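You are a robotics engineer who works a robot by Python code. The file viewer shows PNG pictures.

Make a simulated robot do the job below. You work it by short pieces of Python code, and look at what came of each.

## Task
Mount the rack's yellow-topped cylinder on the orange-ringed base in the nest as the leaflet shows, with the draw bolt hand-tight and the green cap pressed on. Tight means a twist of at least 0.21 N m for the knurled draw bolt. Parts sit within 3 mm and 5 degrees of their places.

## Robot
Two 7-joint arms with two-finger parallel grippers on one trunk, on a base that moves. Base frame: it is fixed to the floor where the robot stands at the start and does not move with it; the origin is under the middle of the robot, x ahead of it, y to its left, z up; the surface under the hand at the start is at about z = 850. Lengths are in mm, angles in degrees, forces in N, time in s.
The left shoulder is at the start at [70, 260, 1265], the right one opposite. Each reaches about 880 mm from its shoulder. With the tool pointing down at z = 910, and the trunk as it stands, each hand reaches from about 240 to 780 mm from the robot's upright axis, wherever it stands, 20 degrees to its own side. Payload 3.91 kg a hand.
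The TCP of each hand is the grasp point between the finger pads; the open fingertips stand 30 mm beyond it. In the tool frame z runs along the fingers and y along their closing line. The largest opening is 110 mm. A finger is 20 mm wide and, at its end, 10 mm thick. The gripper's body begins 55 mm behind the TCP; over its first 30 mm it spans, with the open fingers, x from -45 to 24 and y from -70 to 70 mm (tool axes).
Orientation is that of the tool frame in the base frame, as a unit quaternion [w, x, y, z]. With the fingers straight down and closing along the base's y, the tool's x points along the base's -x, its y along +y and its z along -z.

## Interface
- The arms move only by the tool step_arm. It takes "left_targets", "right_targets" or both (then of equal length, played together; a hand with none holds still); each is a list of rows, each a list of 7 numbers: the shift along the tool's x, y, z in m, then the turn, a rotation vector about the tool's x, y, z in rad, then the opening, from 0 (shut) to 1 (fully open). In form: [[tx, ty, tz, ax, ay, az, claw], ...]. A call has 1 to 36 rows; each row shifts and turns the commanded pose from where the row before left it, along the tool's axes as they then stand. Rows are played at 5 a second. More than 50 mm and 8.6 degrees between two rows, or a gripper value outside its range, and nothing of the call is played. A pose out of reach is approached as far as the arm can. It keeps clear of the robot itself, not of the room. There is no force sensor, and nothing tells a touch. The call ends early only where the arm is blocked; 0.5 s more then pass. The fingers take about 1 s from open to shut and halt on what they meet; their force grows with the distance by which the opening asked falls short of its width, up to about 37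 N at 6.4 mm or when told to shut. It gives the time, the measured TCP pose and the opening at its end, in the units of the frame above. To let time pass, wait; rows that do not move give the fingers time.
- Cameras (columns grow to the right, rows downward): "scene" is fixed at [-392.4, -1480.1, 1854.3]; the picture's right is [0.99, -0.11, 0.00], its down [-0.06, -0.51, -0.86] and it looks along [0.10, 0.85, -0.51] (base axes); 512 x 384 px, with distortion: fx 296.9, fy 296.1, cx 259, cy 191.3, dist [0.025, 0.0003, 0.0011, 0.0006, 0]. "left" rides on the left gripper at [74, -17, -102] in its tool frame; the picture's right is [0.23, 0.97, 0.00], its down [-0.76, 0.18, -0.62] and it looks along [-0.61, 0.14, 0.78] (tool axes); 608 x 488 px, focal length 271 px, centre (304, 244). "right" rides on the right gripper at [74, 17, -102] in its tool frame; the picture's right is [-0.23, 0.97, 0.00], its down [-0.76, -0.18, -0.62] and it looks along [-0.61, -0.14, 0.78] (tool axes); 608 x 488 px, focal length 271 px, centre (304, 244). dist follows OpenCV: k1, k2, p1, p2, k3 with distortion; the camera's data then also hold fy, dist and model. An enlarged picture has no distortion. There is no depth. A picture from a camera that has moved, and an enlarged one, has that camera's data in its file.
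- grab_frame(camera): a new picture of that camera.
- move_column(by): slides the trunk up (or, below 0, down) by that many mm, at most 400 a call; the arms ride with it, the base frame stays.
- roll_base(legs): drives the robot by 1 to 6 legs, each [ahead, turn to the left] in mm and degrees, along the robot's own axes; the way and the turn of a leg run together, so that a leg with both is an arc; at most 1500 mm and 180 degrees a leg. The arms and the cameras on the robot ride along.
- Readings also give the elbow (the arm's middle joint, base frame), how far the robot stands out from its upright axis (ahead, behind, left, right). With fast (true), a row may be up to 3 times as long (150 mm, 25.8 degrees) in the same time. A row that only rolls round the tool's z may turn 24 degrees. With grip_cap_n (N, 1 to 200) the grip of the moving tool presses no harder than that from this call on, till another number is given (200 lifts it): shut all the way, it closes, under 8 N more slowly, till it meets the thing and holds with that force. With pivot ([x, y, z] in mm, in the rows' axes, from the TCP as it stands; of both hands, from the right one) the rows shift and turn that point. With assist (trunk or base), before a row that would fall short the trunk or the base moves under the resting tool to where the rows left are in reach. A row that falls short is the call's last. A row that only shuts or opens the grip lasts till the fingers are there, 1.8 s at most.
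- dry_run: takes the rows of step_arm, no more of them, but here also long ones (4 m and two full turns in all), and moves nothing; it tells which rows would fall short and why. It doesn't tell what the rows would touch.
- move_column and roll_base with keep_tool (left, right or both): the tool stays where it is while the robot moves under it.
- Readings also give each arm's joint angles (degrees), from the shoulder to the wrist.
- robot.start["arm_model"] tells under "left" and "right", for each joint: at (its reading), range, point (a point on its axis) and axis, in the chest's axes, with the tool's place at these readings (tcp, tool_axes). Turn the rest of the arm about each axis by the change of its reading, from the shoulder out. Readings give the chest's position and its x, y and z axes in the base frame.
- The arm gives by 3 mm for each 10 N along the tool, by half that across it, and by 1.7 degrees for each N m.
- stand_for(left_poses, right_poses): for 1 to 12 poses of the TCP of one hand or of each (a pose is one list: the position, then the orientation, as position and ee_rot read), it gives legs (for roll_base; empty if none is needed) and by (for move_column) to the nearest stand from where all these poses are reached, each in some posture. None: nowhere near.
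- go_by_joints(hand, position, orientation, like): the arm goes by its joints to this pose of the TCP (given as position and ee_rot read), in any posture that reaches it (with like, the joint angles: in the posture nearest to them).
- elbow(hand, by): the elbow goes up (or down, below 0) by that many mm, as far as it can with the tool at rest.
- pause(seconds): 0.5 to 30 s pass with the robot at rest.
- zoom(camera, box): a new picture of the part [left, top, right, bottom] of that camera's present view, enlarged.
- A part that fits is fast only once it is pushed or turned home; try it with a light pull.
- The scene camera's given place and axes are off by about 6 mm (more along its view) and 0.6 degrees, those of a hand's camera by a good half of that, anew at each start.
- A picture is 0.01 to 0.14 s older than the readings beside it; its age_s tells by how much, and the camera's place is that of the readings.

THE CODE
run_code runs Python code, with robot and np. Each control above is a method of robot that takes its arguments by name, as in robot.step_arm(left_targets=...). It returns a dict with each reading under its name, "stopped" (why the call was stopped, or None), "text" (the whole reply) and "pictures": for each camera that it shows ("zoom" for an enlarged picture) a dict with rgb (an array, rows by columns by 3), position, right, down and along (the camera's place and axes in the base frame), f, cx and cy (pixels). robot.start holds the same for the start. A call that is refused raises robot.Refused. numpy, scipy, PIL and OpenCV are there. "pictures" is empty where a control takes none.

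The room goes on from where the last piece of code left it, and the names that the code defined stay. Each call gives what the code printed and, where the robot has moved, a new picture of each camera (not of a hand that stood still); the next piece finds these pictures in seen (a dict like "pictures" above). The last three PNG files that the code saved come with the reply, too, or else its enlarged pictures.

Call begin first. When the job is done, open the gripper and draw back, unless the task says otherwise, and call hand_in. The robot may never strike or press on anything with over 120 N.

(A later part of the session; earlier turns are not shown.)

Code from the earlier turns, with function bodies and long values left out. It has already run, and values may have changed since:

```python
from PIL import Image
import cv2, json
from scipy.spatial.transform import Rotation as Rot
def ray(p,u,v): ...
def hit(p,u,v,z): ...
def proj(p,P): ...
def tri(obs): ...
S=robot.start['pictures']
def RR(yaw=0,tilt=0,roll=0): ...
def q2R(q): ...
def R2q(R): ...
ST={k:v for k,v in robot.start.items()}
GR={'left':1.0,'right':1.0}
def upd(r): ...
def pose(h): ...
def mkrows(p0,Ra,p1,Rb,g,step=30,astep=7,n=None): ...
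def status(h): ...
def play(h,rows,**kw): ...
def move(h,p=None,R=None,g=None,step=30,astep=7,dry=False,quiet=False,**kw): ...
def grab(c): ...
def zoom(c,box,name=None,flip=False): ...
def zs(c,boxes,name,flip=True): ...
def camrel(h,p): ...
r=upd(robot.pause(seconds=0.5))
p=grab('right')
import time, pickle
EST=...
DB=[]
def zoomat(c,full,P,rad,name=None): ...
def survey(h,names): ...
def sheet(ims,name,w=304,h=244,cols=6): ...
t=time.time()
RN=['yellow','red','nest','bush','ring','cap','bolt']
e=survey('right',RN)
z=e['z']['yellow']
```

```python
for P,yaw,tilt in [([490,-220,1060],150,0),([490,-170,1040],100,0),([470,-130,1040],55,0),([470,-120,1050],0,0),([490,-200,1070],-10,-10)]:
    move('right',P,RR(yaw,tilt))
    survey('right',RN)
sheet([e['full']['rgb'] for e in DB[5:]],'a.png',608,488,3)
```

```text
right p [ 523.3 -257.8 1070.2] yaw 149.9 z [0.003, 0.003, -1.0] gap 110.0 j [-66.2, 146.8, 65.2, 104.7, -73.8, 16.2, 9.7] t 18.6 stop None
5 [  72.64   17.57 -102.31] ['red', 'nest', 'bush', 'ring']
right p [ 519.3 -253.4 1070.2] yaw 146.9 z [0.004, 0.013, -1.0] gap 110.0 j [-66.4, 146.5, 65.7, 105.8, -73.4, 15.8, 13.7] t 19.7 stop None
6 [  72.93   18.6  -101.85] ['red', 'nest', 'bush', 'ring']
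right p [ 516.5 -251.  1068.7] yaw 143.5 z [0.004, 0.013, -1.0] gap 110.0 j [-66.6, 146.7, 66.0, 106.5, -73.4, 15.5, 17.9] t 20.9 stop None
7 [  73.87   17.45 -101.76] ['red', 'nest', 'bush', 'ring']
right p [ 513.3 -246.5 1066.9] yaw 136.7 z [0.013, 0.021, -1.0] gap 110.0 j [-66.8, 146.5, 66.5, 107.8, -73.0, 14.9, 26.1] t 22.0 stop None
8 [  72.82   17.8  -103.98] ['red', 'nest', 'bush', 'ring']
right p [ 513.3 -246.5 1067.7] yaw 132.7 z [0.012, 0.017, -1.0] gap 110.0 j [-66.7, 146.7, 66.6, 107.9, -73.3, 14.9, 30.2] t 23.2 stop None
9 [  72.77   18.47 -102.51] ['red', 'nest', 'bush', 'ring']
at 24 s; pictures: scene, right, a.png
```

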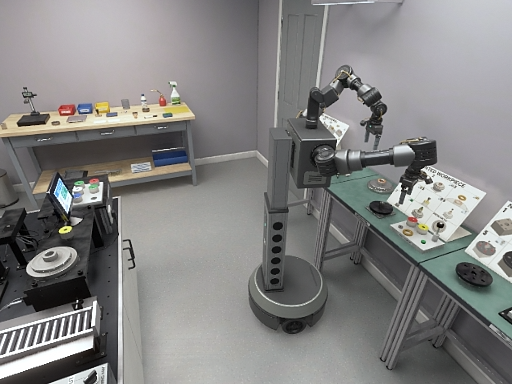

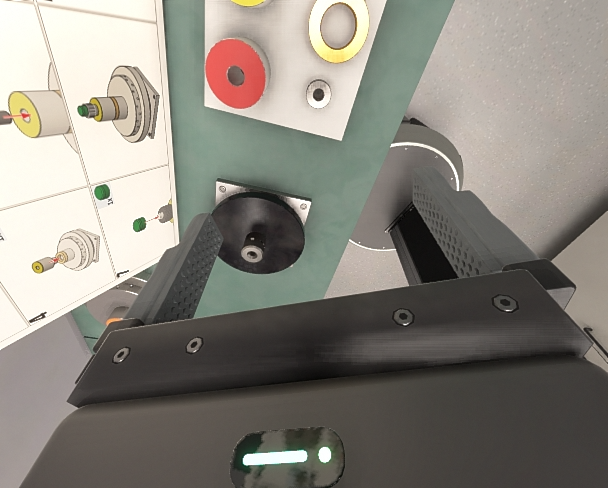

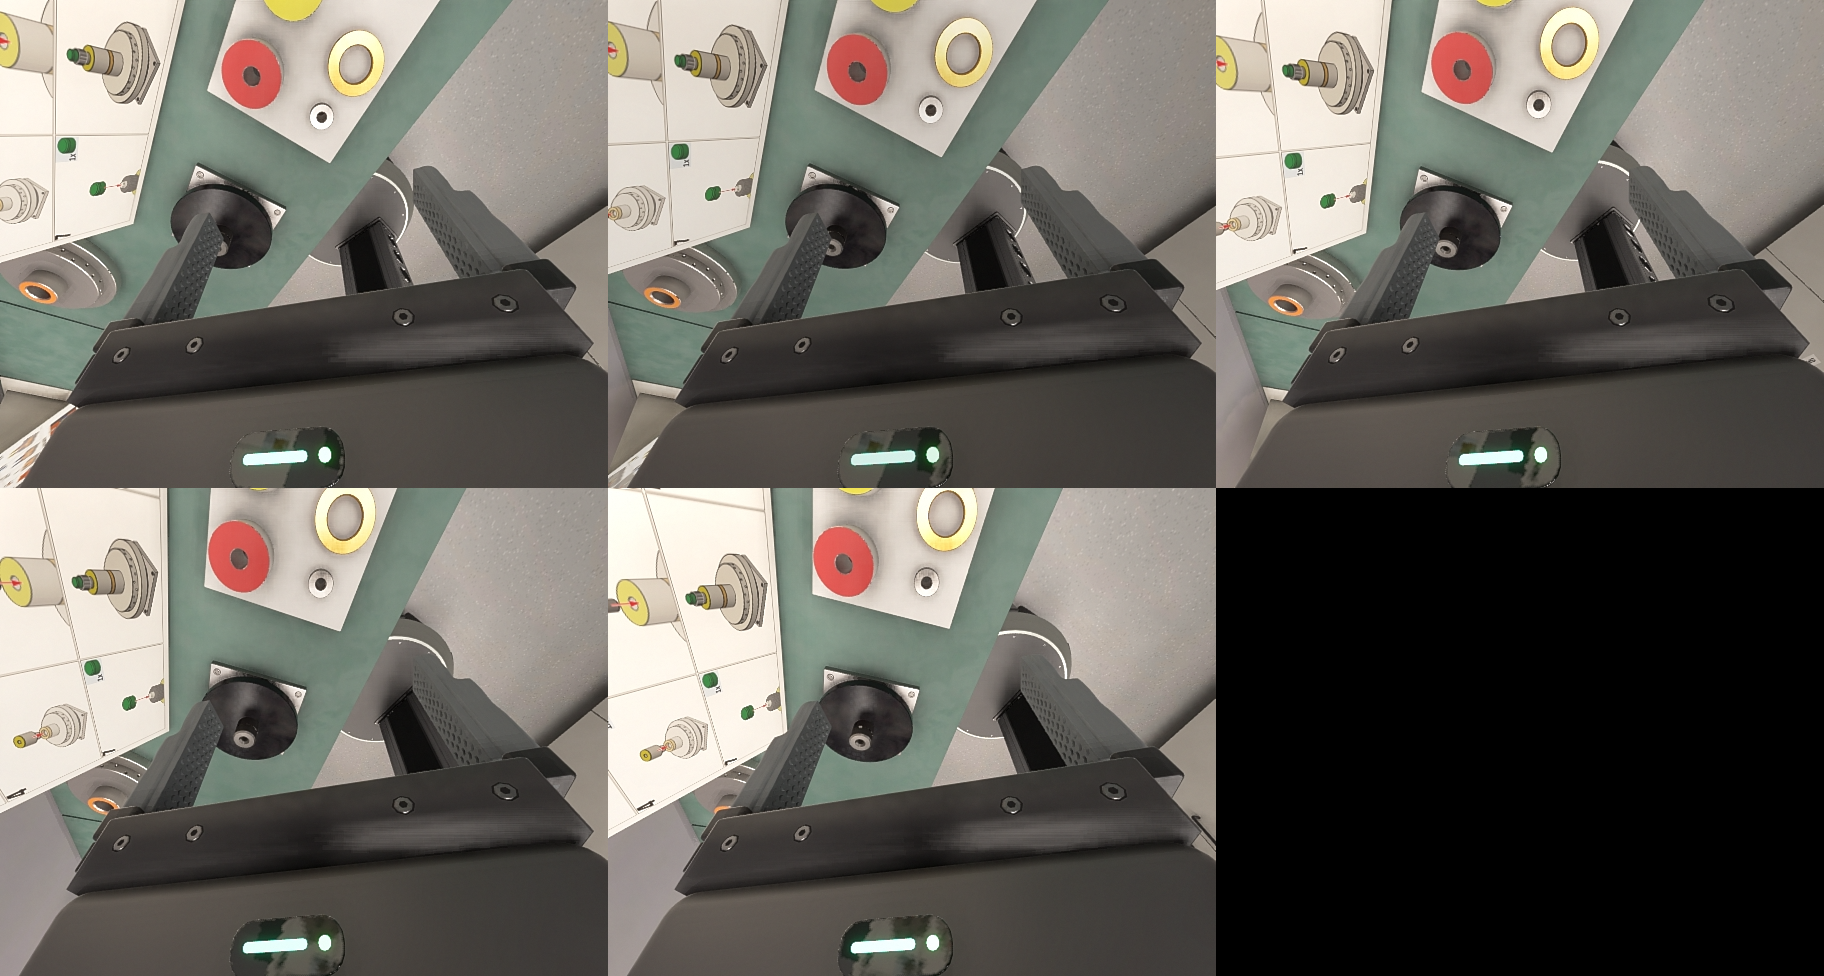

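```python
from scipy.optimize import least_squares
AM=robot.start['arm_model']
def fk(h,q,pts=False):
    m=AM[h];T=np.eye(4);out=[]
    for i in range(7):
        a=np.array(m['axis'][i]);a=a/np.linalg.norm(a);p=np.array(m['point'][i])
        out.append((T@np.r_[p,1])[:3])
        R=Rot.from_rotvec(a*np.radians(q[i]-m['at'][i])).as_matrix()
        A=np.eye(4);A[:3,:3]=R;A[:3,3]=p-R@p;T=T@A
    P=(T@np.r_[m['tcp'],1])[:3];R=T[:3,:3]@np.array(m['tool_axes']).T
    return (P,R,out) if pts else (P,R)
def chest(): return np.array(ST['chest position']),np.array(ST['chest axes']).T
def ik(h,P,R,q0,cp=None,cR=None,w=1.0):
    c,C=chest(); cp=c if cp is None else cp; cR=C if cR is None else cR
    Pl=cR.T@(np.array(P)-cp);Rl=cR.T@R
    rg=np.array(AM[h]['range']);mid=rg.mean(1);hw=(rg[:,1]-rg[:,0])/2
    def f(q):
        p,r=fk(h,q)
        return np.r_[p-Pl,300*Rot.from_matrix(Rl.T@r).as_rotvec(),w*(((q-mid)/hw)[:6])**4]
    s=least_squares(f,np.clip(q0,rg[:,0]+1,rg[:,1]-1),bounds=(rg[:,0],rg[:,1]))
    return s.x,np.linalg.norm(s.fun[:6]),np.min(np.minimum(s.x-rg[:,0],rg[:,1]-s.x)[:6])
for e in DB:
    P,R=fk('right',e['j']); c,C=np.array(e['chest'][0]),np.array(e['chest'][1]).T
    Pm=C@P+c; Rm=C@R
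    print(c,Pm-e['pose'][0], Rm.T@(e['full']['position']-Pm), np.degrees(Rot.from_matrix(Rm.T@np.array([e['full'][k] for k in('right','down','along')]).T).as_rotvec()))
rng=np.random.default_rng(0)
for h,P in [('right',[500,-82,1000]),('right',[600,-320,900]),('left',[635,190,890]),('left',[500,-82,950])]:
    sols=[]
    rg=np.array(AM[h]['range'])
    for i in range(12):
        q,er,mg=ik(h,P,RR(30),rng.uniform(rg[:,0],rg[:,1]))
        if er<1 and not any(np.abs(q-s).max()<8 for s in sols): sols.append(q); print(h,P,q,round(mg),fk(h,q,True)[2][3]+chest()[0])
```

```text
[   0.3   -1.4 1266.5] [-0.97 -1.34  2.76] [ 74.33  18.61 -99.68] [-27.37 -34.49  98.69]
[   0.3   -1.4 1266.8] [ 0.  -1.2  2. ] [ 74.82  19.07 -98.06] [-27.31 -34.42  98.73]
[   0.7   -0.4 1266.2] [-0.43  0.43  0.91] [  74.27   18.7  -100.57] [-27.25 -34.57  98.75]
[   0.6   -0.5 1262.8] [-1.21 -0.41  0.32] [  73.53   19.03 -102.43] [-27.41 -34.65  98.81]
[  -1.1   -0.5 1266.3] [-2.34 -1.89  0.43] [  74.35   17.42 -100.83] [-27.46 -34.58  98.72]
[  -1.1   -0.6 1266.3] [-1.72 -0.47  1.6 ] [  73.83   16.16 -100.77] [-27.41 -34.56  98.72]
[  -1.2   -0.5 1266.3] [-1.17 -1.33  0.26] [  73.24   16.68 -101.56] [-27.44 -34.51  98.8 ]
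[  -1.2   -0.4 1266.3] [-0.23 -0.86 -0.05] [  73.57   16.49 -101.8 ] [-27.45 -34.6   98.7 ]
[  -1.3   -0.4 1266.3] [-2.33 -0.49  2.  ] [  74.28   16.05 -101.86] [-27.39 -34.58  98.85]
[  -1.2   -0.3 1266.3] [-1.85  0.2   2.17] [  74.13   17.12 -100.38] [-27.54 -34.6   98.66]
right [500, -82, 1000] [ 107.21    8.46 -117.78  100.73  -62.31   12.24  151.07] 22 [ 434.35 -288.79 1364.6 ]
right [600, -320, 900] [ 99.24 -12.33 136.95  77.16  47.27  17.96 172.  ] 10 [ 441.66 -200.13 1304.16]
right [600, -320, 900] [  91.15   30.15 -116.91   72.81  -64.96    8.49  104.31] 19 [ 410.03 -426.42 1259.25]
right [600, -320, 900] [  85.95  -18.83  104.84   70.07   73.51    1.83 -172.  ] 4 [ 435.03 -166.48 1232.5 ]
left [635, 190, 890] [  88.61   10.96 -117.73   57.4   -65.2    13.46  169.74] 19 [ 444.84  304.97 1242.88]
left [635, 190, 890] [  93.42  -23.    131.67   61.57   54.54   20.85 -104.11] 0 [ 426.53  133.45 1267.27]
at 24 s; pictures: none, as the robot has not moved
```

```python
def colmask(rgb,kind):
    a=cv2.GaussianBlur(rgb,(0,0),1.0).astype(float);R,G,B=a[...,0],a[...,1],a[...,2]
    if kind=='yellow': s=(np.minimum(R,G)-B)
    elif kind=='red': s=R-np.maximum(G,B)
    elif kind=='ring': s=R-B
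    elif kind=='cap': s=G-np.maximum(R,B)
    elif kind=='base': s=R-B
    return s
def contours(z,kind,P=None,thr=None):
    s=colmask(z['rgb'],kind)
    hi=np.percentile(s,97);lo=np.percentile(s,25)
    m=(s>((hi+lo)/2 if thr is None else thr)).astype(np.uint8)
    cs,hier=cv2.findContours(m,cv2.RETR_CCOMP,cv2.CHAIN_APPROX_NONE)
    best=max([i for i in range(len(cs)) if hier[0][i][3]<0],key=lambda i:cv2.contourArea(cs[i]))
    out=cs[best][:,0].astype(float)
    H,W=m.shape
    kids=[i for i in range(len(cs)) if hier[0][i][3]==best]
    inn=cs[max(kids,key=lambda i:cv2.contourArea(cs[i]))][:,0].astype(float) if kids else None
    out=out[(out[:,0]>1)&(out[:,0]<W-2)&(out[:,1]>1)&(out[:,1]<H-2)]
    return out+0.5,(None if inn is None else inn+0.5)
def camRT(p): 
    M=np.array([p['right'],p['down'],p['along']]).T
    U,_,Vt=np.linalg.svd(M); return U@Vt,np.array(p['position'],float)
def dirs(z,pts): return np.c_[(pts[:,0]-z['cx'])/z['f'],(pts[:,1]-z['cy'])/z['f'],np.ones(len(pts))]
def circ_res(Rc,tc,D,c):
    d=D@Rc.T; X=tc+d*((c[2]-tc[2])/d[:,2])[:,None]
    return np.hypot(X[:,0]-c[0],X[:,1]-c[1])-c[3]
OBS=[]
for i,e in enumerate(DB):
    for n in ('yellow','red'):
        if n in e['z']:
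            z=e['z'][n];o,inn=contours(z,n)
            o=o[::max(1,len(o)//60)]
            Rc,tc=camRT(z)
            s=least_squares(lambda c:circ_res(Rc,tc,dirs(z,o),[c[0],c[1],916,c[2]]),[*EST[n][0][:2],23],loss='soft_l1',f_scale=0.1)
            print(i,n,s.x,np.std(s.fun).round(3))
            if np.std(s.fun)<0.15: OBS.append((i,n,dirs(z,o)))
```

```text
0 yellow [ 605.81 -317.57   23.82] 0.06
0 red [ 586.79 -252.15   23.9 ] 0.056
1 yellow [ 604.73 -319.52   23.74] 0.053
1 red [ 585.72 -254.32   23.71] 6.452
2 yellow [ 602.32 -320.36   23.74] 0.049
2 red [ 583.3  -255.16   23.77] 0.06
3 yellow [ 602.07 -321.05   23.86] 0.052
3 red [ 582.96 -255.57   23.9 ] 0.055
4 yellow [ 603.8  -324.5    23.92] 0.05
4 red [ 584.68 -258.97   23.94] 0.047
5 red [ 584.5  -256.52   23.93] 0.047
6 red [ 583.81 -256.27   23.98] 0.05
7 red [ 583.46 -255.83   23.99] 0.045
8 red [ 583.97 -255.57   24.01] 0.046
9 red [ 583.41 -255.62   23.93] 0.044
at 24 s; pictures: none, as the robot has not moved
```

```python
r=move('right',[480,-340,1180],RR(100))
q,er,mg=ik('right',[480,-340,1180],RR(100),[100,20,-117,100,-60,10,60]);print(q,er,mg)
try:
    r=upd(robot.go_by_joints(hand='right',position=[480,-340,1180],orientation=R2q(RR(100)),like=[float(x) for x in q]))
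    print(r['text'])
except robot.Refused as ex: print('refused',ex)
```

```text
right p [ 479.6 -341.4 1181.8] yaw 100.1 z [0.003, 0.003, -1.0] gap 110.0 j [-41.6, 139.1, 50.7, 110.3, -73.9, 31.0, 51.5] t 25.2 stop None
[ 139.12   39.99 -131.19  110.41  -72.11   31.35   51.95] 0.003194424325786322 11.892767041479843
refused it found no way there; nothing moved
at 25 s; pictures: scene, right
```

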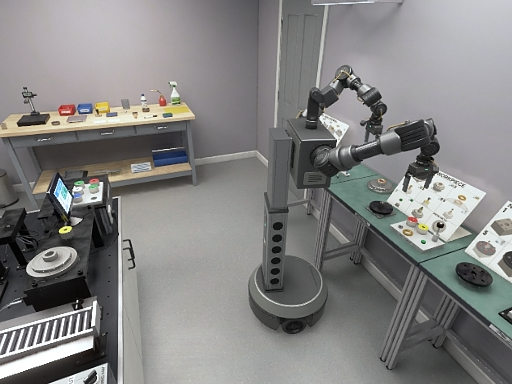

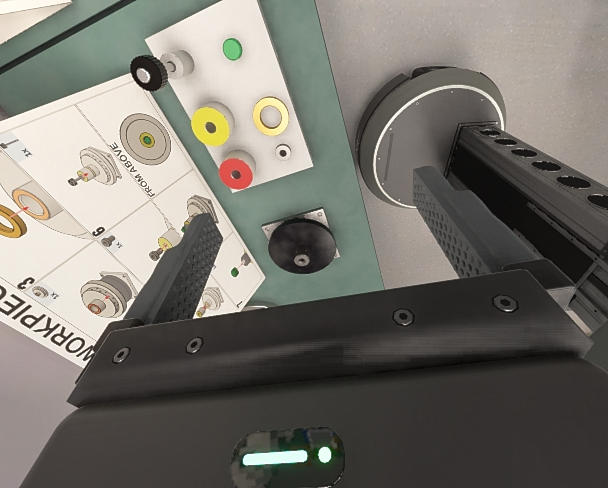

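```python
c,C=chest()
for P in ([330,-620,1130],[350,-650,1120],[360,-600,1150],[300,-650,1150]):
    qa=ik('right',P,RR(60),[-40,110,50,100,-60,20,60]);qb=ik('right',P,RR(60),[130,70,-130,100,-60,20,60])
    print(P,qa,fk('right',qa[0],True)[2][3]+c,'\n   ',qb)
move('right',[350,-620,1150],RR(60),dry=True)
```

```text
[330, -620, 1130] (array([ -1.08, 126.56, -20.02, 107.69, -58.46,  28.56,  49.58]), np.float64(0.0011835000851383335), np.float64(20.439403769908694)) [ 102.7  -570.94 1480.34] 
    (array([ 145.45,   73.1 , -147.  ,   95.02,  -84.  ,   14.23,   45.42]), np.float64(95.10784677899747), np.float64(1.4210854715202004e-14))
[350, -650, 1120] (array([ -8.03, 125.56, -18.12,  98.99, -57.06,  30.56,  44.9 ]), np.float64(0.0011169395430689942), np.float64(21.43654328561341)) [ 128.31 -574.11 1470.09] 
    (array([ 143.09,   73.07, -147.  ,   84.4 ,  -84.  ,   14.42,   35.16]), np.float64(75.97653349362659), np.float64(1.4210854715202004e-14))
[360, -600, 1150] (array([ -6.41, 128.38, -11.52, 106.08, -60.17,  31.26,  52.8 ]), np.float64(0.0015372094017367145), np.float64(18.622115833899812)) [ 125.38 -561.16 1489.29] 
    (array([ 148.18,   68.92, -147.  ,   98.02,  -84.  ,   17.59,   50.75]), np.float64(76.24585706929612), np.float64(1.4210854715202004e-14))
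[300, -650, 1150] (array([  5.  , 128.54, -27.58, 104.72, -59.46,  31.85,  42.21]), np.float64(0.001362945480503677), np.float64(18.46312227216501)) [  77.3  -565.61 1490.11] 
    (array([ 144.03,   74.17, -147.  ,   84.92,  -84.  ,   14.16,   34.99]), np.float64(133.58188655152682), np.float64(1.4210854715202004e-14))
every row is in reach
at 25 s; pictures: scene
```

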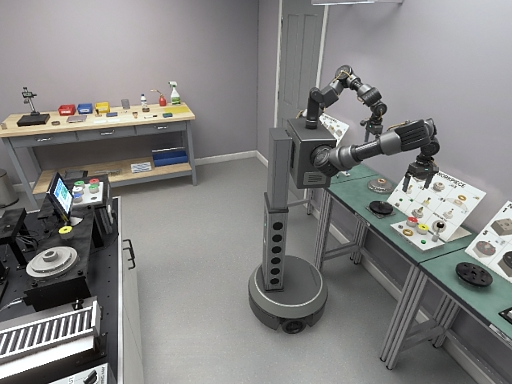

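```python
for q in ([-41.6,139.1,50.7,110.3,-73.9,31,51.5],[-40,115,50,110,-70,30,50],[-40,97,50,110,-70,30,50],[50,90,-40,110,-70,30,50],[140,83,-130,110,-70,30,50],[139,60,-131,110,-70,30,50],[139,40,-131,110,-72,31,52]):
    P,R,pts=fk('right',q,True); print(q,P+c,R[:,2],'elbow',pts[3]+c,'wrist',pts[5]+c)
```

```text
[-41.6, 139.1, 50.7, 110.3, -73.9, 31, 51.5] [ 479.28 -341.63 1181.69] [ 0.  0. -1.] elbow [ 284.52 -490.28 1476.67] wrist [ 478.89 -341.96 1371.69]
[-40, 115, 50, 110, -70, 30, 50] [ 461.3  -414.59 1154.94] [ 0.12  0.33 -0.94] elbow [ 201.39 -593.59 1390.24] wrist [ 438.78 -477.51 1332.8 ]
[-40, 97, 50, 110, -70, 30, 50] [ 425.43 -459.05 1112.19] [ 0.2   0.51 -0.83] elbow [ 129.54 -633.38 1304.61] wrist [ 386.57 -556.52 1270.58]
[50, 90, -40, 110, -70, 30, 50] [ 409.42 -471.26 1093.02] [ 0.25  0.57 -0.78] elbow [ 100.09 -639.09 1269.4 ] wrist [ 362.47 -579.75 1241.76]
[140, 83, -130, 110, -70, 30, 50] [ 425.51 -459.03 1112.25] [ 0.2   0.51 -0.83] elbow [ 129.63 -633.36 1304.68] wrist [ 386.65 -556.49 1270.65]
[139, 60, -131, 110, -70, 30, 50] [ 465.23 -402.52 1152.63] [ 0.07  0.27 -0.96] elbow [ 222.34 -576.63 1408.87] wrist [ 451.51 -453.43 1335.17]
[139, 40, -131, 110, -72, 31, 52] [ 483.27 -339.84 1181.04] [ 0.01  0.   -1.  ] elbow [ 284.96 -485.89 1480.91] wrist [ 481.48 -340.12 1371.04]
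at 25 s; pictures: none, as the robot has not moved
```

```python
def goq(h,q):
    c,C=chest();P,R=fk(h,q)
    try:
        r=upd(robot.go_by_joints(hand=h,position=[float(x) for x in C@P+c],orientation=R2q(C@R),like=[float(x) for x in q])); status(h); return True
    except robot.Refused as ex: print('refused',ex); return False
ok=goq('right',[-40,97,50,110,-70,30,50]) and goq('right',[140,83,-130,110,-70,30,50]) and goq('right',[139,40,-131,110,-72,31,52])
```

```text
right p [ 425.2 -458.8 1111.1] yaw 72.9 z [0.204, 0.51, -0.835] gap 110.0 j [-35.3, 97.4, 44.3, 110.2, -68.7, 30.1, 50.2] t 27.3 stop None
right p [ 426.7 -458.8 1112.4] yaw 73.0 z [0.202, 0.518, -0.831] gap 110.0 j [135.2, 83.3, -125.4, 109.7, -70.3, 29.8, 49.6] t 33.8 stop None
right p [ 485.  -341.1 1183.7] yaw 99.8 z [0.004, 0.002, -1.0] gap 110.0 j [137.5, 40.7, -128.2, 109.0, -74.9, 30.9, 50.8] t 35.9 stop None
at 36 s; pictures: scene, right
```

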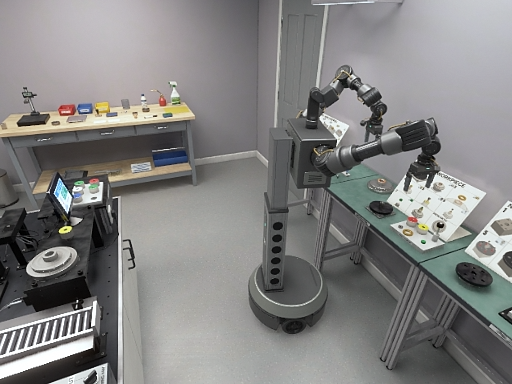

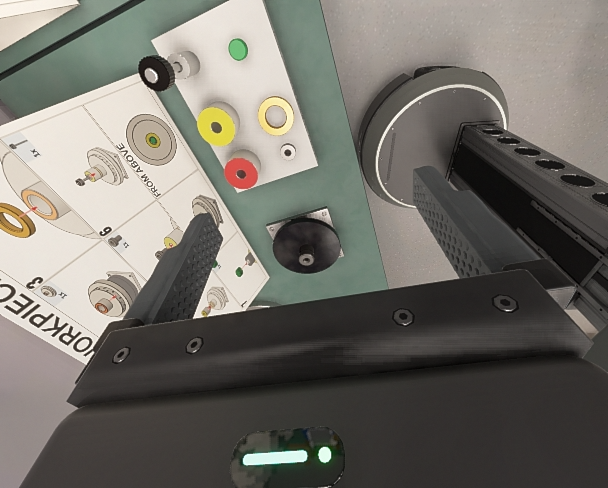

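```python
CMD={'left':pose('left'),'right':pose('right')}
def move(h,p=None,R=None,g=None,step=30,astep=7,dry=False,quiet=False,n=None,**kw):
    p0,Ra=CMD[h]
    p=p0 if p is None else np.array(p,float); R=Ra if R is None else R
    if g is None: g=GR[h]
    rows=mkrows(p0,Ra,p,R,g,step,astep,n)
    if dry:
        print(robot.dry_run(**{h+'_targets':rows})['text']); return
    GR[h]=g
    r=play(h,rows,**kw)
    pm,Rm=pose(h); er=pm-p; ea=np.degrees(Rot.from_matrix(Rm@R.T).as_rotvec())
    CMD[h]=(p,R)
    if not quiet: status(h); print('   err',er,ea)
    if np.linalg.norm(er)>8 or np.linalg.norm(ea)>3 or r['stopped']:
        print('!!! SHORT',r['text'][:600]); CMD[h]=(pm,Rm); raise RuntimeError('short')
    return r
n0=len(DB)
for P,yaw,tilt in [([520,-300,1080],110,0),([500,-200,1060],150,0),([490,-170,1040],100,0),([470,-130,1040],55,0),([490,-150,1050],10,0),([520,-250,1070],10,-10)]:
    move('right',P,RR(yaw,tilt))
    e=survey('right',RN); e['cmd']=CMD['right']
sheet([e['full']['rgb'] for e in DB[n0:]],'a.png',608,488,3)
```

```text
right p [ 520.4 -300.6 1079.3] yaw 110.0 z [0.003, -0.002, -1.0] gap 110.0 j [121.6, 35.7, -126.4, 106.2, -67.0, 19.3, 46.4] t 37.1 stop None
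   err [ 0.4 -0.6 -0.7] [-0.13 -0.19 -0.05]
10 [  73.44   19.07 -102.1 ] ['yellow', 'red', 'nest', 'bush', 'ring']
right p [ 500.1 -199.4 1061.4] yaw 149.9 z [0.005, -0.003, -1.0] gap 110.0 j [118.3, 24.5, -122.4, 110.8, -62.9, 16.8, 23.0] t 39.3 stop None
   err [0.1 0.6 1.4] [-0.2  -0.3  -0.13]
11 [  73.37   17.22 -101.4 ] ['nest', 'bush']
right p [ 491.2 -169.8 1040.5] yaw 99.8 z [0.006, 0.0, -1.0] gap 110.0 j [113.1, 21.9, -117.5, 111.1, -65.3, 13.2, 77.1] t 41.9 stop None
   err [1.2 0.2 0.5] [ 0.03 -0.32 -0.18]
12 [  71.98   17.82 -101.18] ['red', 'nest']
right p [ 472.4 -129.6 1039.4] yaw 54.8 z [0.007, -0.005, -1.0] gap 110.0 j [110.3, 17.8, -111.5, 112.9, -68.9, 11.6, 129.0] t 44.2 stop None
   err [ 2.4  0.4 -0.6] [-0.3  -0.41 -0.23]
13 [  75.27   18.63 -103.36] ['yellow', 'red', 'nest', 'bush', 'ring']
right p [ 490.1 -148.5 1051.9] yaw 9.9 z [0.006, 0.003, -1.0] gap 110.0 j [110.1, 20.8, -110.1, 109.5, -71.8, 13.2, 167.8] t 46.6 stop None
   err [0.1 1.5 1.9] [ 0.14 -0.33 -0.13]
14 [  73.45   16.54 -102.03] ['yellow', 'red', 'nest', 'bush', 'ring', 'cap', 'bolt']
right p [ 519.9 -249.8 1071.3] yaw 10.0 z [-0.164, -0.028, -0.986] gap 110.0 j [115.7, 26.4, -121.3, 97.0, -73.8, 28.5, 145.8] t 48.4 stop None
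   err [-0.1  0.2  1.3] [ 0.11 -0.43  0.01]
15 [  76.09   16.71 -101.6 ] ['yellow', 'red', 'nest', 'bush', 'ring', 'cap', 'bolt']
at 49 s; pictures: scene, right, a.png
```

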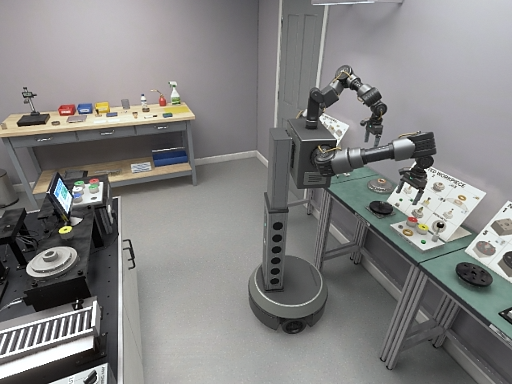

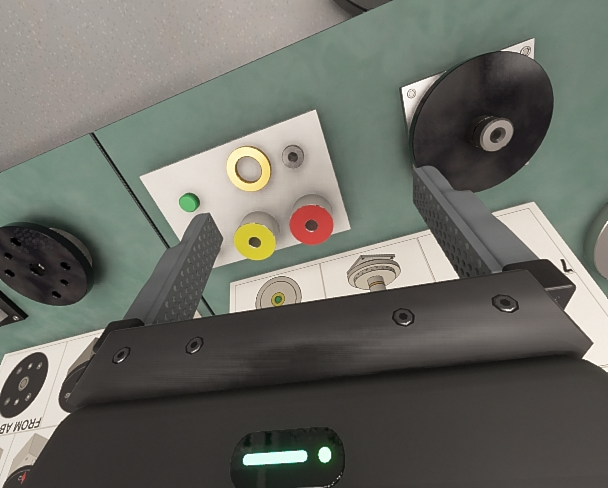

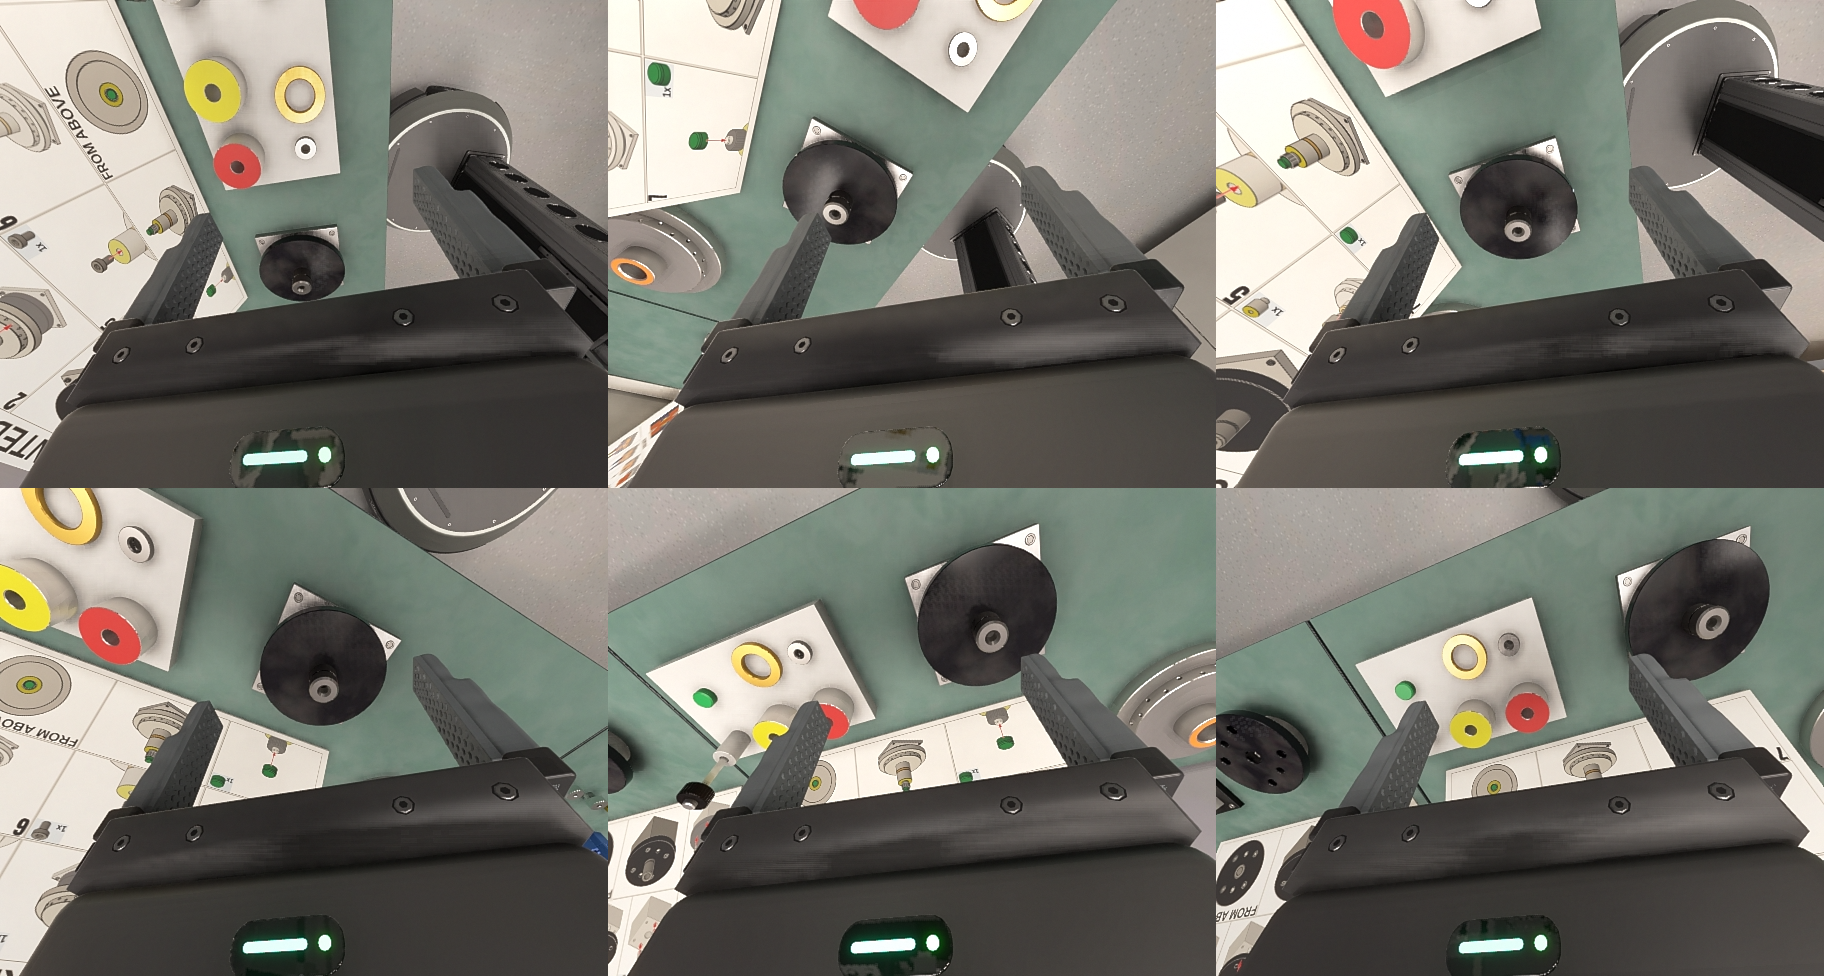

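```python
OBS=[]
for i,e in enumerate(DB):
    for n in ('yellow','red'):
        if n in e['z']:
            z=e['z'][n]
            try:o,inn=contours(z,n)
            except: continue
            o=o[::max(1,len(o)//40)]
            Rc,tc=camRT(z)
            s=least_squares(lambda c:circ_res(Rc,tc,dirs(z,o),[c[0],c[1],916,c[2]]),[*EST[n][0][:2],23],loss='soft_l1',f_scale=0.1)
            if np.std(s.fun)<0.15: OBS.append((i,n,dirs(z,o)))
print([(i,n) for i,n,_ in OBS])
NOM={'right':(np.array([74.,17,-102]),None),'left':(np.array([74.,-17,-102]),None)}
for h in NOM:
    Rs=[camrel(h,S[h])[1]] if False else [q2R(robot.start[h+'_ee_rot']).T@camRT(S[h])[0]]+[e['pose'][1].T@camRT(e['full'])[0] for e in DB if e['h']==h]
    NOM[h]=(NOM[h][0],Rot.from_matrix(Rs).mean().as_matrix())
def basepose(e,src):
    h=e['h'];t0,Rn=NOM[h]
    if src=='cam':
        Rc,tc=camRT(e['full']);R=Rc@Rn.T;return tc-R@t0,R
    if src=='tcp': return e['pose']
    if src=='fk':
        P,R=fk(h,e['j']);c,C=np.array(e['chest'][0]),np.array(e['chest'][1]).T;return C@P+c,C@R
    if src=='avg':
        a=basepose(e,'cam');b=basepose(e,'tcp');return (a[0]+b[0])/2,Rot.from_matrix([a[1],b[1]]).mean().as_matrix()
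def BA(OBS,C0,src,hands=('right',),st=0.7,sr=0.1,so=0.3,verbose=True):
    names=list(C0);views=sorted({o[0] for o in OBS});bp={v:basepose(DB[v],src) for v in views}
    nh=6*len(hands);nc=4*len(names)
    def un(x):
        return {h:x[6*i:6*i+6] for i,h in enumerate(hands)},{n:x[nh+4*i:nh+4*i+4] for i,n in enumerate(names)},{v:x[nh+nc+6*i:nh+nc+6*i+6] for i,v in enumerate(views)}
    def cams(M,V):
        out={}
        for v in views:
            h=DB[v]['h'];P,R=bp[v];t0,Rn=NOM[h]
            R=Rot.from_rotvec(np.radians(V[v][3:])).as_matrix()@R;P=P+V[v][:3]
            out[v]=(R@Rot.from_rotvec(np.radians(M[h][3:])).as_matrix()@Rn,P+R@(t0+M[h][:3]))
        return out
    def f(x):
        M,Cc,V=un(x);cm=cams(M,V)
        r=[circ_res(*cm[v],D,Cc[n])/so for v,n,D in OBS]
        r+=[np.r_[V[v][:3]/st,V[v][3:]/sr] for v in views]+[np.r_[M[h][:3]/3,M[h][3:]/0.35] for h in hands]
        return np.concatenate(r)
    x0=np.r_[np.zeros(nh),np.concatenate([C0[n] for n in names]),np.zeros(6*len(views))]
    s=least_squares(f,x0,method='lm');M,Cc,V=un(s.x)
    cov=np.sqrt(np.diag(np.linalg.inv(s.jac.T@s.jac)))
    if verbose:
        print(src,'cost',round(s.cost,1),'mount',M,'sd',cov[:nh]);print(Cc);Va=np.array(list(V.values()));print('view rms',np.sqrt((Va**2).mean(0)))
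    return M,Cc,V,cams(M,V)
C0={'yellow':[604,-320,916,23.8],'red':[584,-255,916,23.8]}
for src in('cam','tcp','fk','avg'): res=BA(OBS,C0,src)
```

```text
[(0, 'yellow'), (0, 'red'), (1, 'yellow'), (2, 'yellow'), (2, 'red'), (3, 'yellow'), (3, 'red'), (4, 'yellow'), (4, 'red'), (5, 'red'), (6, 'red'), (7, 'red'), (8, 'red'), (9, 'red'), (10, 'yellow'), (10, 'red'), (12, 'red'), (13, 'yellow'), (13, 'red'), (15, 'yellow'), (15, 'red')]
cam cost 24.5 mount {'right': array([ 3.32, -1.47, -0.39,  0.18, -0.17,  0.32])} sd [0.51 0.5  2.61 0.09 0.09 0.17]
{'yellow': array([ 607.13, -322.17,  910.18,   24.5 ]), 'red': array([ 587.93, -254.82,  910.08,   24.56])}
view rms [0.24 0.46 0.39 0.03 0.02 0.02]
tcp cost 30.6 mount {'right': array([ 2.91, -0.99,  0.87,  0.29, -0.11,  0.06])} sd [0.51 0.5  2.61 0.09 0.09 0.17]
{'yellow': array([ 608.89, -321.63,  909.63,   24.45]), 'red': array([ 589.39, -254.53,  909.48,   24.49])}
view rms [0.51 0.49 0.44 0.04 0.03 0.04]
fk cost 28.4 mount {'right': array([ 3.84, -0.67,  1.87,  0.34, -0.02,  0.28])} sd [0.51 0.5  2.61 0.09 0.09 0.17]
{'yellow': array([ 608.63, -323.19,  908.02,   24.61]), 'red': array([ 589.32, -255.6 ,  907.75,   24.64])}
view rms [0.48 0.34 0.59 0.02 0.02 0.02]
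avg cost 21.6 mount {'right': array([ 3.12, -1.23,  0.22,  0.24, -0.14,  0.19])} sd [0.51 0.5  2.61 0.09 0.09 0.17]
{'yellow': array([ 608.01, -321.9 ,  909.93,   24.47]), 'red': array([ 588.66, -254.67,  909.81,   24.52])}
view rms [0.32 0.32 0.27 0.03 0.02 0.03]
at 49 s; pictures: none, as the robot has not moved
```

```python
MOUNT={'right':res[0]['right'] if False else BA(OBS,C0,'avg',verbose=False)[0]['right'],'left':np.zeros(6)}
sheet([DB[i]['z']['nest']['rgb'] for i in (0,11,12,13,14,15)],'a.png',608,488,3)
sheet([DB[1]['z']['bolt']['rgb'],DB[2]['z']['bolt']['rgb'],DB[2]['z']['cap']['rgb'],DB[13]['z']['bush']['rgb'],DB[14]['z']['bush']['rgb'],DB[14]['z']['ring']['rgb']],'b.png',608,488,3)
```

```text
at 49 s; pictures: a.png, b.png
```

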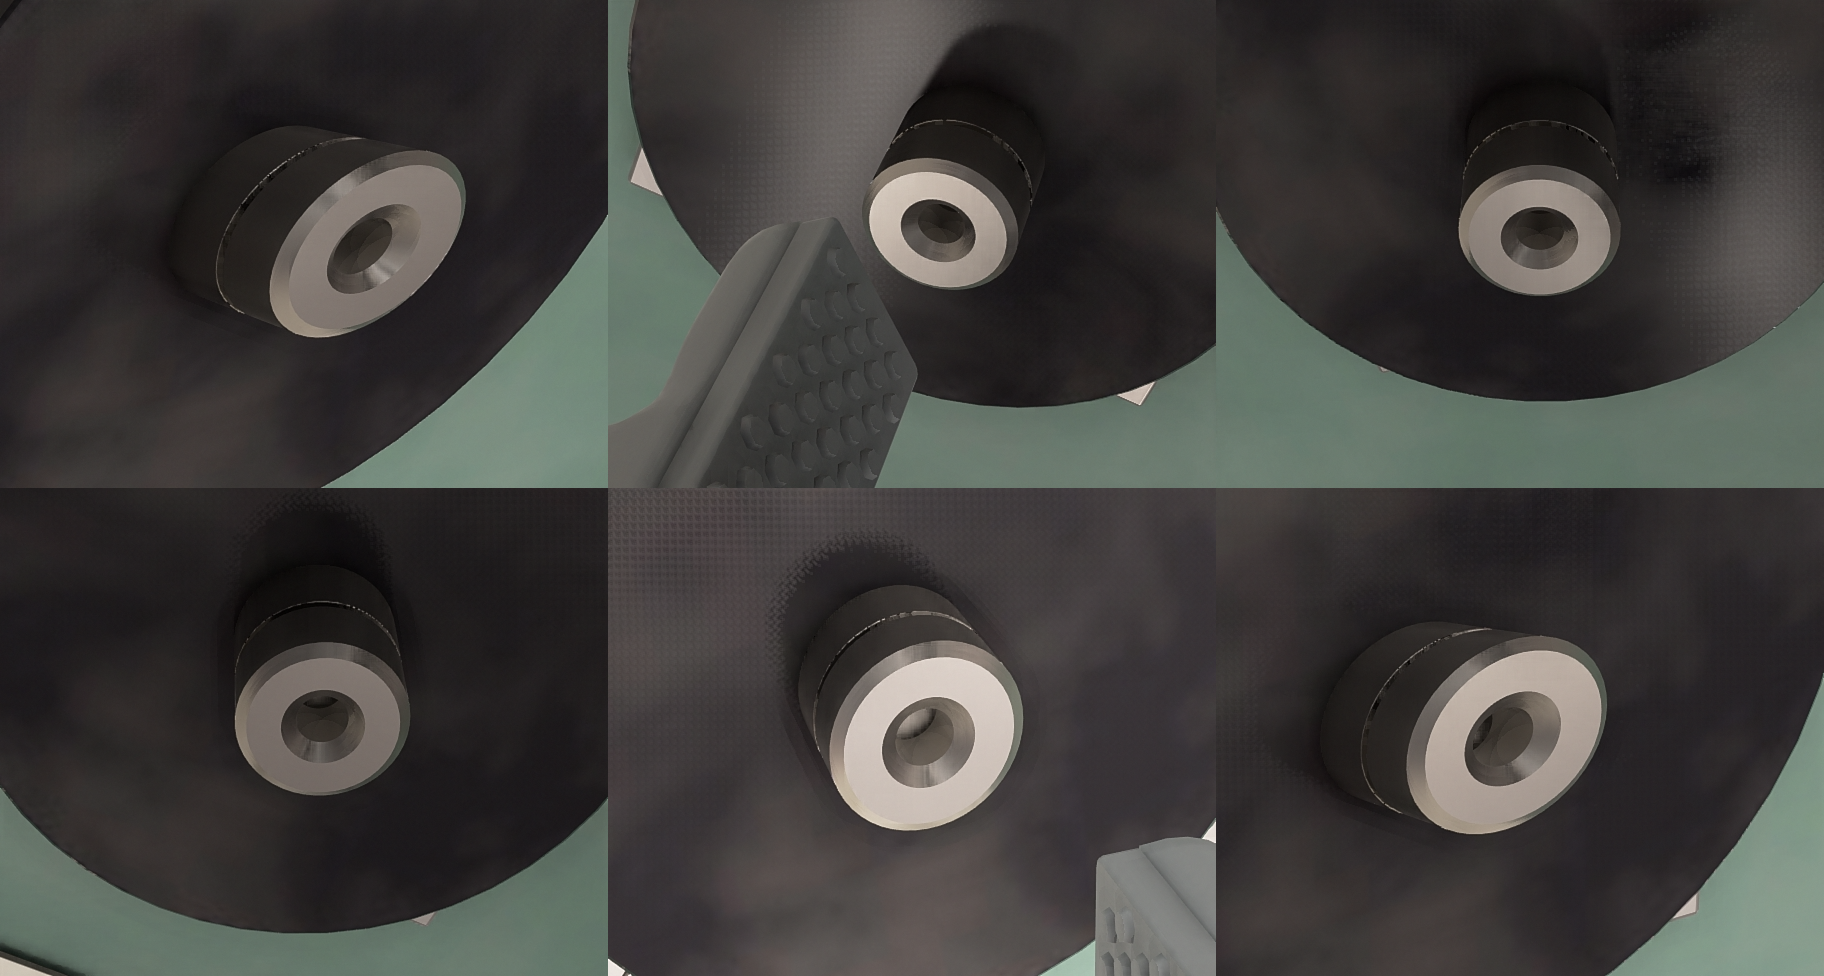

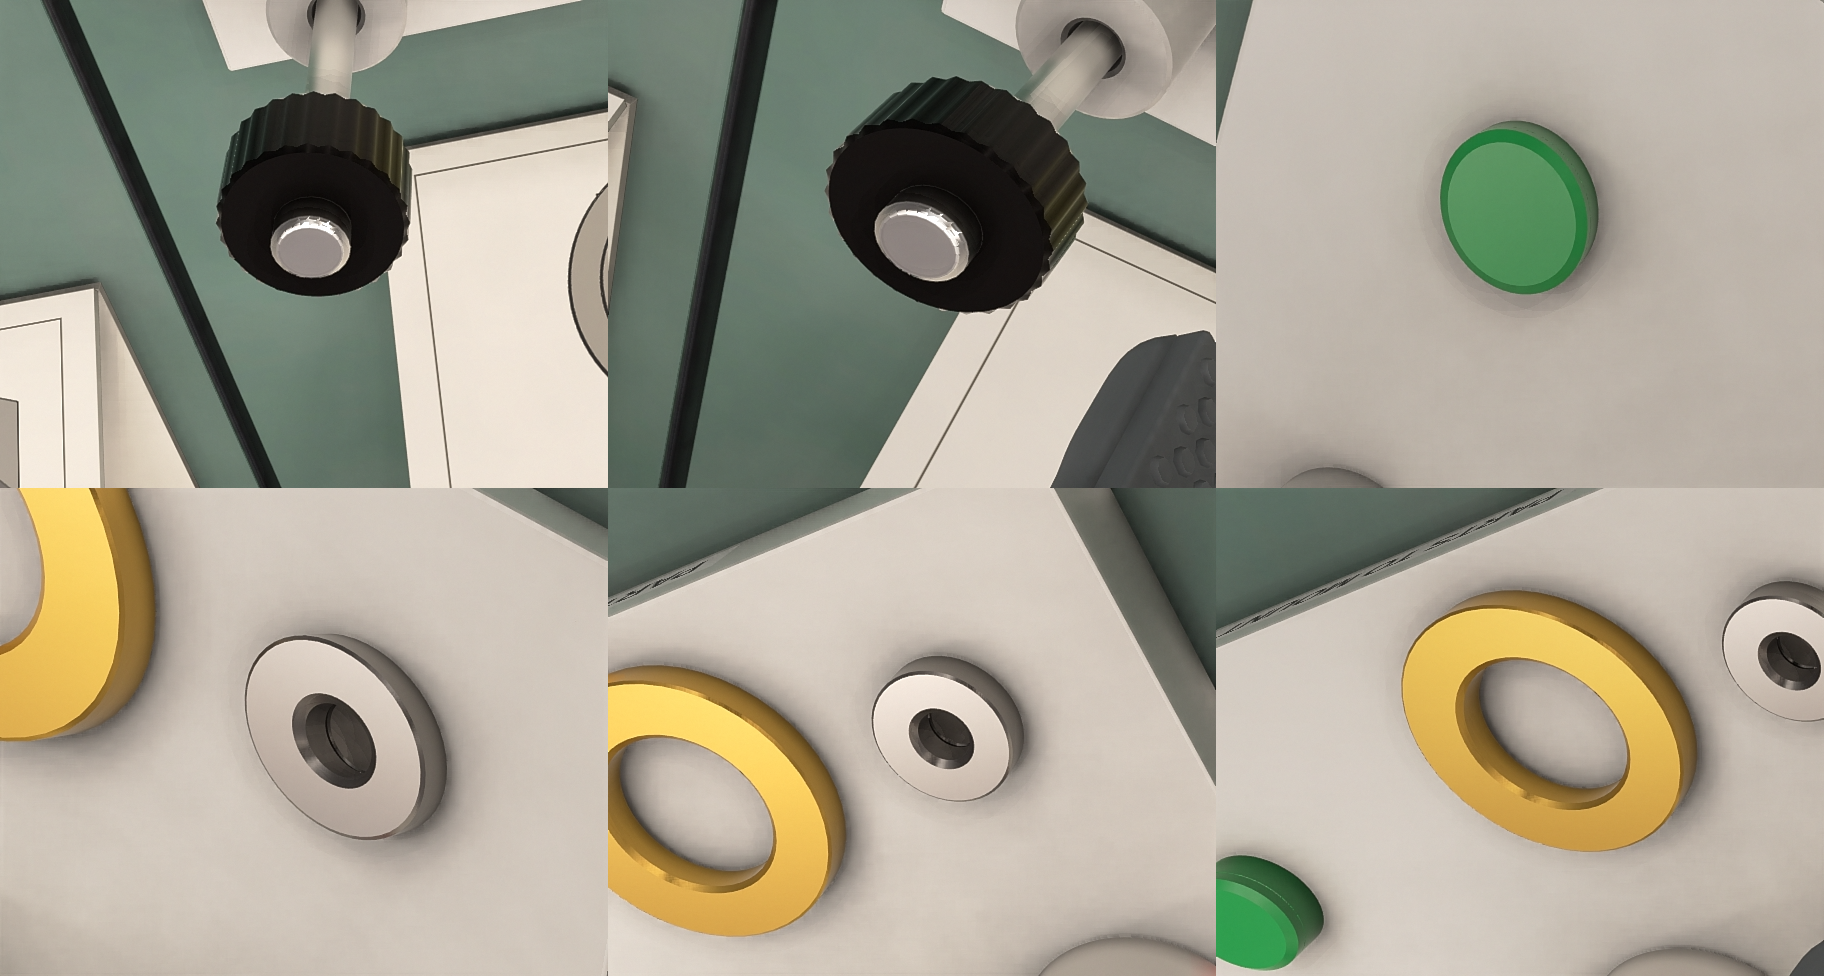

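```python
from scipy.ndimage import map_coordinates
def camfrom(h,P,R):
    t0,Rn=NOM[h];M=MOUNT[h]
    return R@Rot.from_rotvec(np.radians(M[3:])).as_matrix()@Rn,P+R@(t0+M[:3])
def camof(e): return camfrom(e['h'],*basepose(e,'avg'))
def pj(z,cam,X):
    q=(np.atleast_2d(X)-cam[1])@cam[0]
    return np.c_[z['cx']+z['f']*q[:,0]/q[:,2],z['cy']+z['f']*q[:,1]/q[:,2]]
def bp(z,cam,uv,zz):
    d=dirs(z,np.atleast_2d(np.array(uv,float)))@cam[0].T
    return cam[1]+d*((zz-cam[1][2])/d[:,2])[:,None]
def cpts(c,n=90,a0=0,a1=360):
    t=np.radians(np.linspace(a0,a1,n,endpoint=False)); return np.c_[c[0]+c[3]*np.cos(t),c[1]+c[3]*np.sin(t),np.full(n,c[2])]
def gradimg(z,sig=1.2):
    a=cv2.GaussianBlur(z['rgb'].astype(np.float32),(0,0),sig)
    return cv2.Sobel(a,cv2.CV_32F,1,0,ksize=3)/8,cv2.Sobel(a,cv2.CV_32F,0,1,ksize=3)/8
def edgeval(G,uv,nrm):
    mx=(uv[...,0]-0.5).astype(np.float32);my=(uv[...,1]-0.5).astype(np.float32)
    if mx.ndim==1: mx=mx[None];my=my[None]
    gx=cv2.remap(G[0],mx,my,cv2.INTER_LINEAR);gy=cv2.remap(G[1],mx,my,cv2.INTER_LINEAR)
    return np.linalg.norm(gx*nrm[...,0:1]+gy*nrm[...,1:2],axis=-1)
def normals(uv):
    t=np.roll(uv,-1,0)-np.roll(uv,1,0);n=np.c_[t[:,1],-t[:,0]];return n/np.linalg.norm(n,axis=1)[:,None]
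def fitcirc(z,cam,c0,dxy=3,dr=0.8,res=0.25,win=3,fixr=False):
    G=gradimg(z,2.0);c0=np.array(c0,float);best=(-1,None)
    off=np.arange(-dxy,dxy+1e-6,res);OX,OY=[a.ravel() for a in np.meshgrid(off,off)]
    for r in np.arange(c0[3]-dr,c0[3]+dr+1e-6,res/2):
        X=cpts([c0[0],c0[1],c0[2],r],60);nr=normals(pj(z,cam,X))
        XX=X[None]+np.c_[OX,OY,0*OX][:,None]
        uv=pj(z,cam,XX.reshape(-1,3)).reshape(len(OX),60,2)
        sc=np.sqrt(edgeval(G,uv,nr[None])).mean(1);k=sc.argmax()
        if sc[k]>best[0]: best=(sc[k],np.array([c0[0]+OX[k],c0[1]+OY[k],c0[2],r]))
    c=best[1];G=gradimg(z,1.0)
    for it in range(3):
        uv=pj(z,cam,cpts(c,90));nr=normals(uv);s=np.arange(-win,win+.01,0.25)
        U=uv[:,None]+nr[:,None]*s[None,:,None];ev=edgeval(G,U,nr[:,None])
        k=ev.argmax(1);ok=(k>0)&(k<len(s)-1)&(ev.max(1)>2.0)
        pts=U[np.arange(90),k][ok];D=dirs(z,pts)
        if len(pts)<8: return c,D,9,pts
        f=least_squares(lambda x:circ_res(*cam,D,[x[0],x[1],c[2],c0[3] if fixr else x[2]]),[c[0],c[1],c[3]],loss='cauchy',f_scale=0.05)
        c=np.array([f.x[0],f.x[1],c[2],c0[3] if fixr else f.x[2]])
    good=np.abs(f.fun)<0.12
    return c,D[good],good.sum()/90,pts[good]
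def draw(z,cam,cs,pts=None):
    im=z['rgb'].copy()
    for c in cs:
        for p in pj(z,cam,cpts(c,72)): 
            if np.all(np.abs(p)<5000): cv2.circle(im,(int(p[0]),int(p[1])),1,(255,0,255),-1)
    if pts is not None:
        for p in pts: cv2.circle(im,(int(p[0]),int(p[1])),1,(0,255,255),-1)
    return im
def tri2(obs):
    A=np.zeros((3,3));b=np.zeros(3);rs=[]
    for z,cam,uv in obs:
        d=cam[0]@dirs(z,np.array([uv],float))[0];d/=np.linalg.norm(d);o=cam[1];rs.append((o,d))
        M=np.eye(3)-np.outer(d,d);A+=M;b+=M@o
    P=np.linalg.solve(A,b);return P,np.array([np.linalg.norm(np.cross(P-o,d)) for o,d in rs])
def T(n,l): return tri2([(DB[i]['z'][n],camof(DB[i]),uv) for i,uv in l])
print('nest',T('nest',[(0,(373,248)),(11,(330,230)),(12,(323,238)),(13,(323,238)),(14,(320,254)),(15,(297,250))]))
print('bolt',T('bolt',[(1,(310,250)),(2,(310,247))]))
print('bush',T('bush',[(13,(334,252)),(14,(334,251)),(0,(303,257))]))
print('ring',T('ring',[(14,(327,243)),(0,(305,244))]))
print('cap',T('cap',[(2,(296,213)),(0,(300,251))]))
```

```text
nest (array([501.9 , -81.21, 913.21]), array([0.19, 0.05, 0.25, 0.85, 0.7 , 0.24]))
bolt (array([ 646.96, -392.77,  967.09]), array([0.34, 0.34]))
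bush (array([ 519.5 , -272.58,  881.78]), array([0.79, 0.66, 0.15]))
ring (array([ 530.84, -323.32,  880.79]), array([0.05, 0.05]))
cap (array([ 567.53, -402.91,  883.39]), array([0.57, 0.57]))
at 49 s; pictures: none, as the robot has not moved
```

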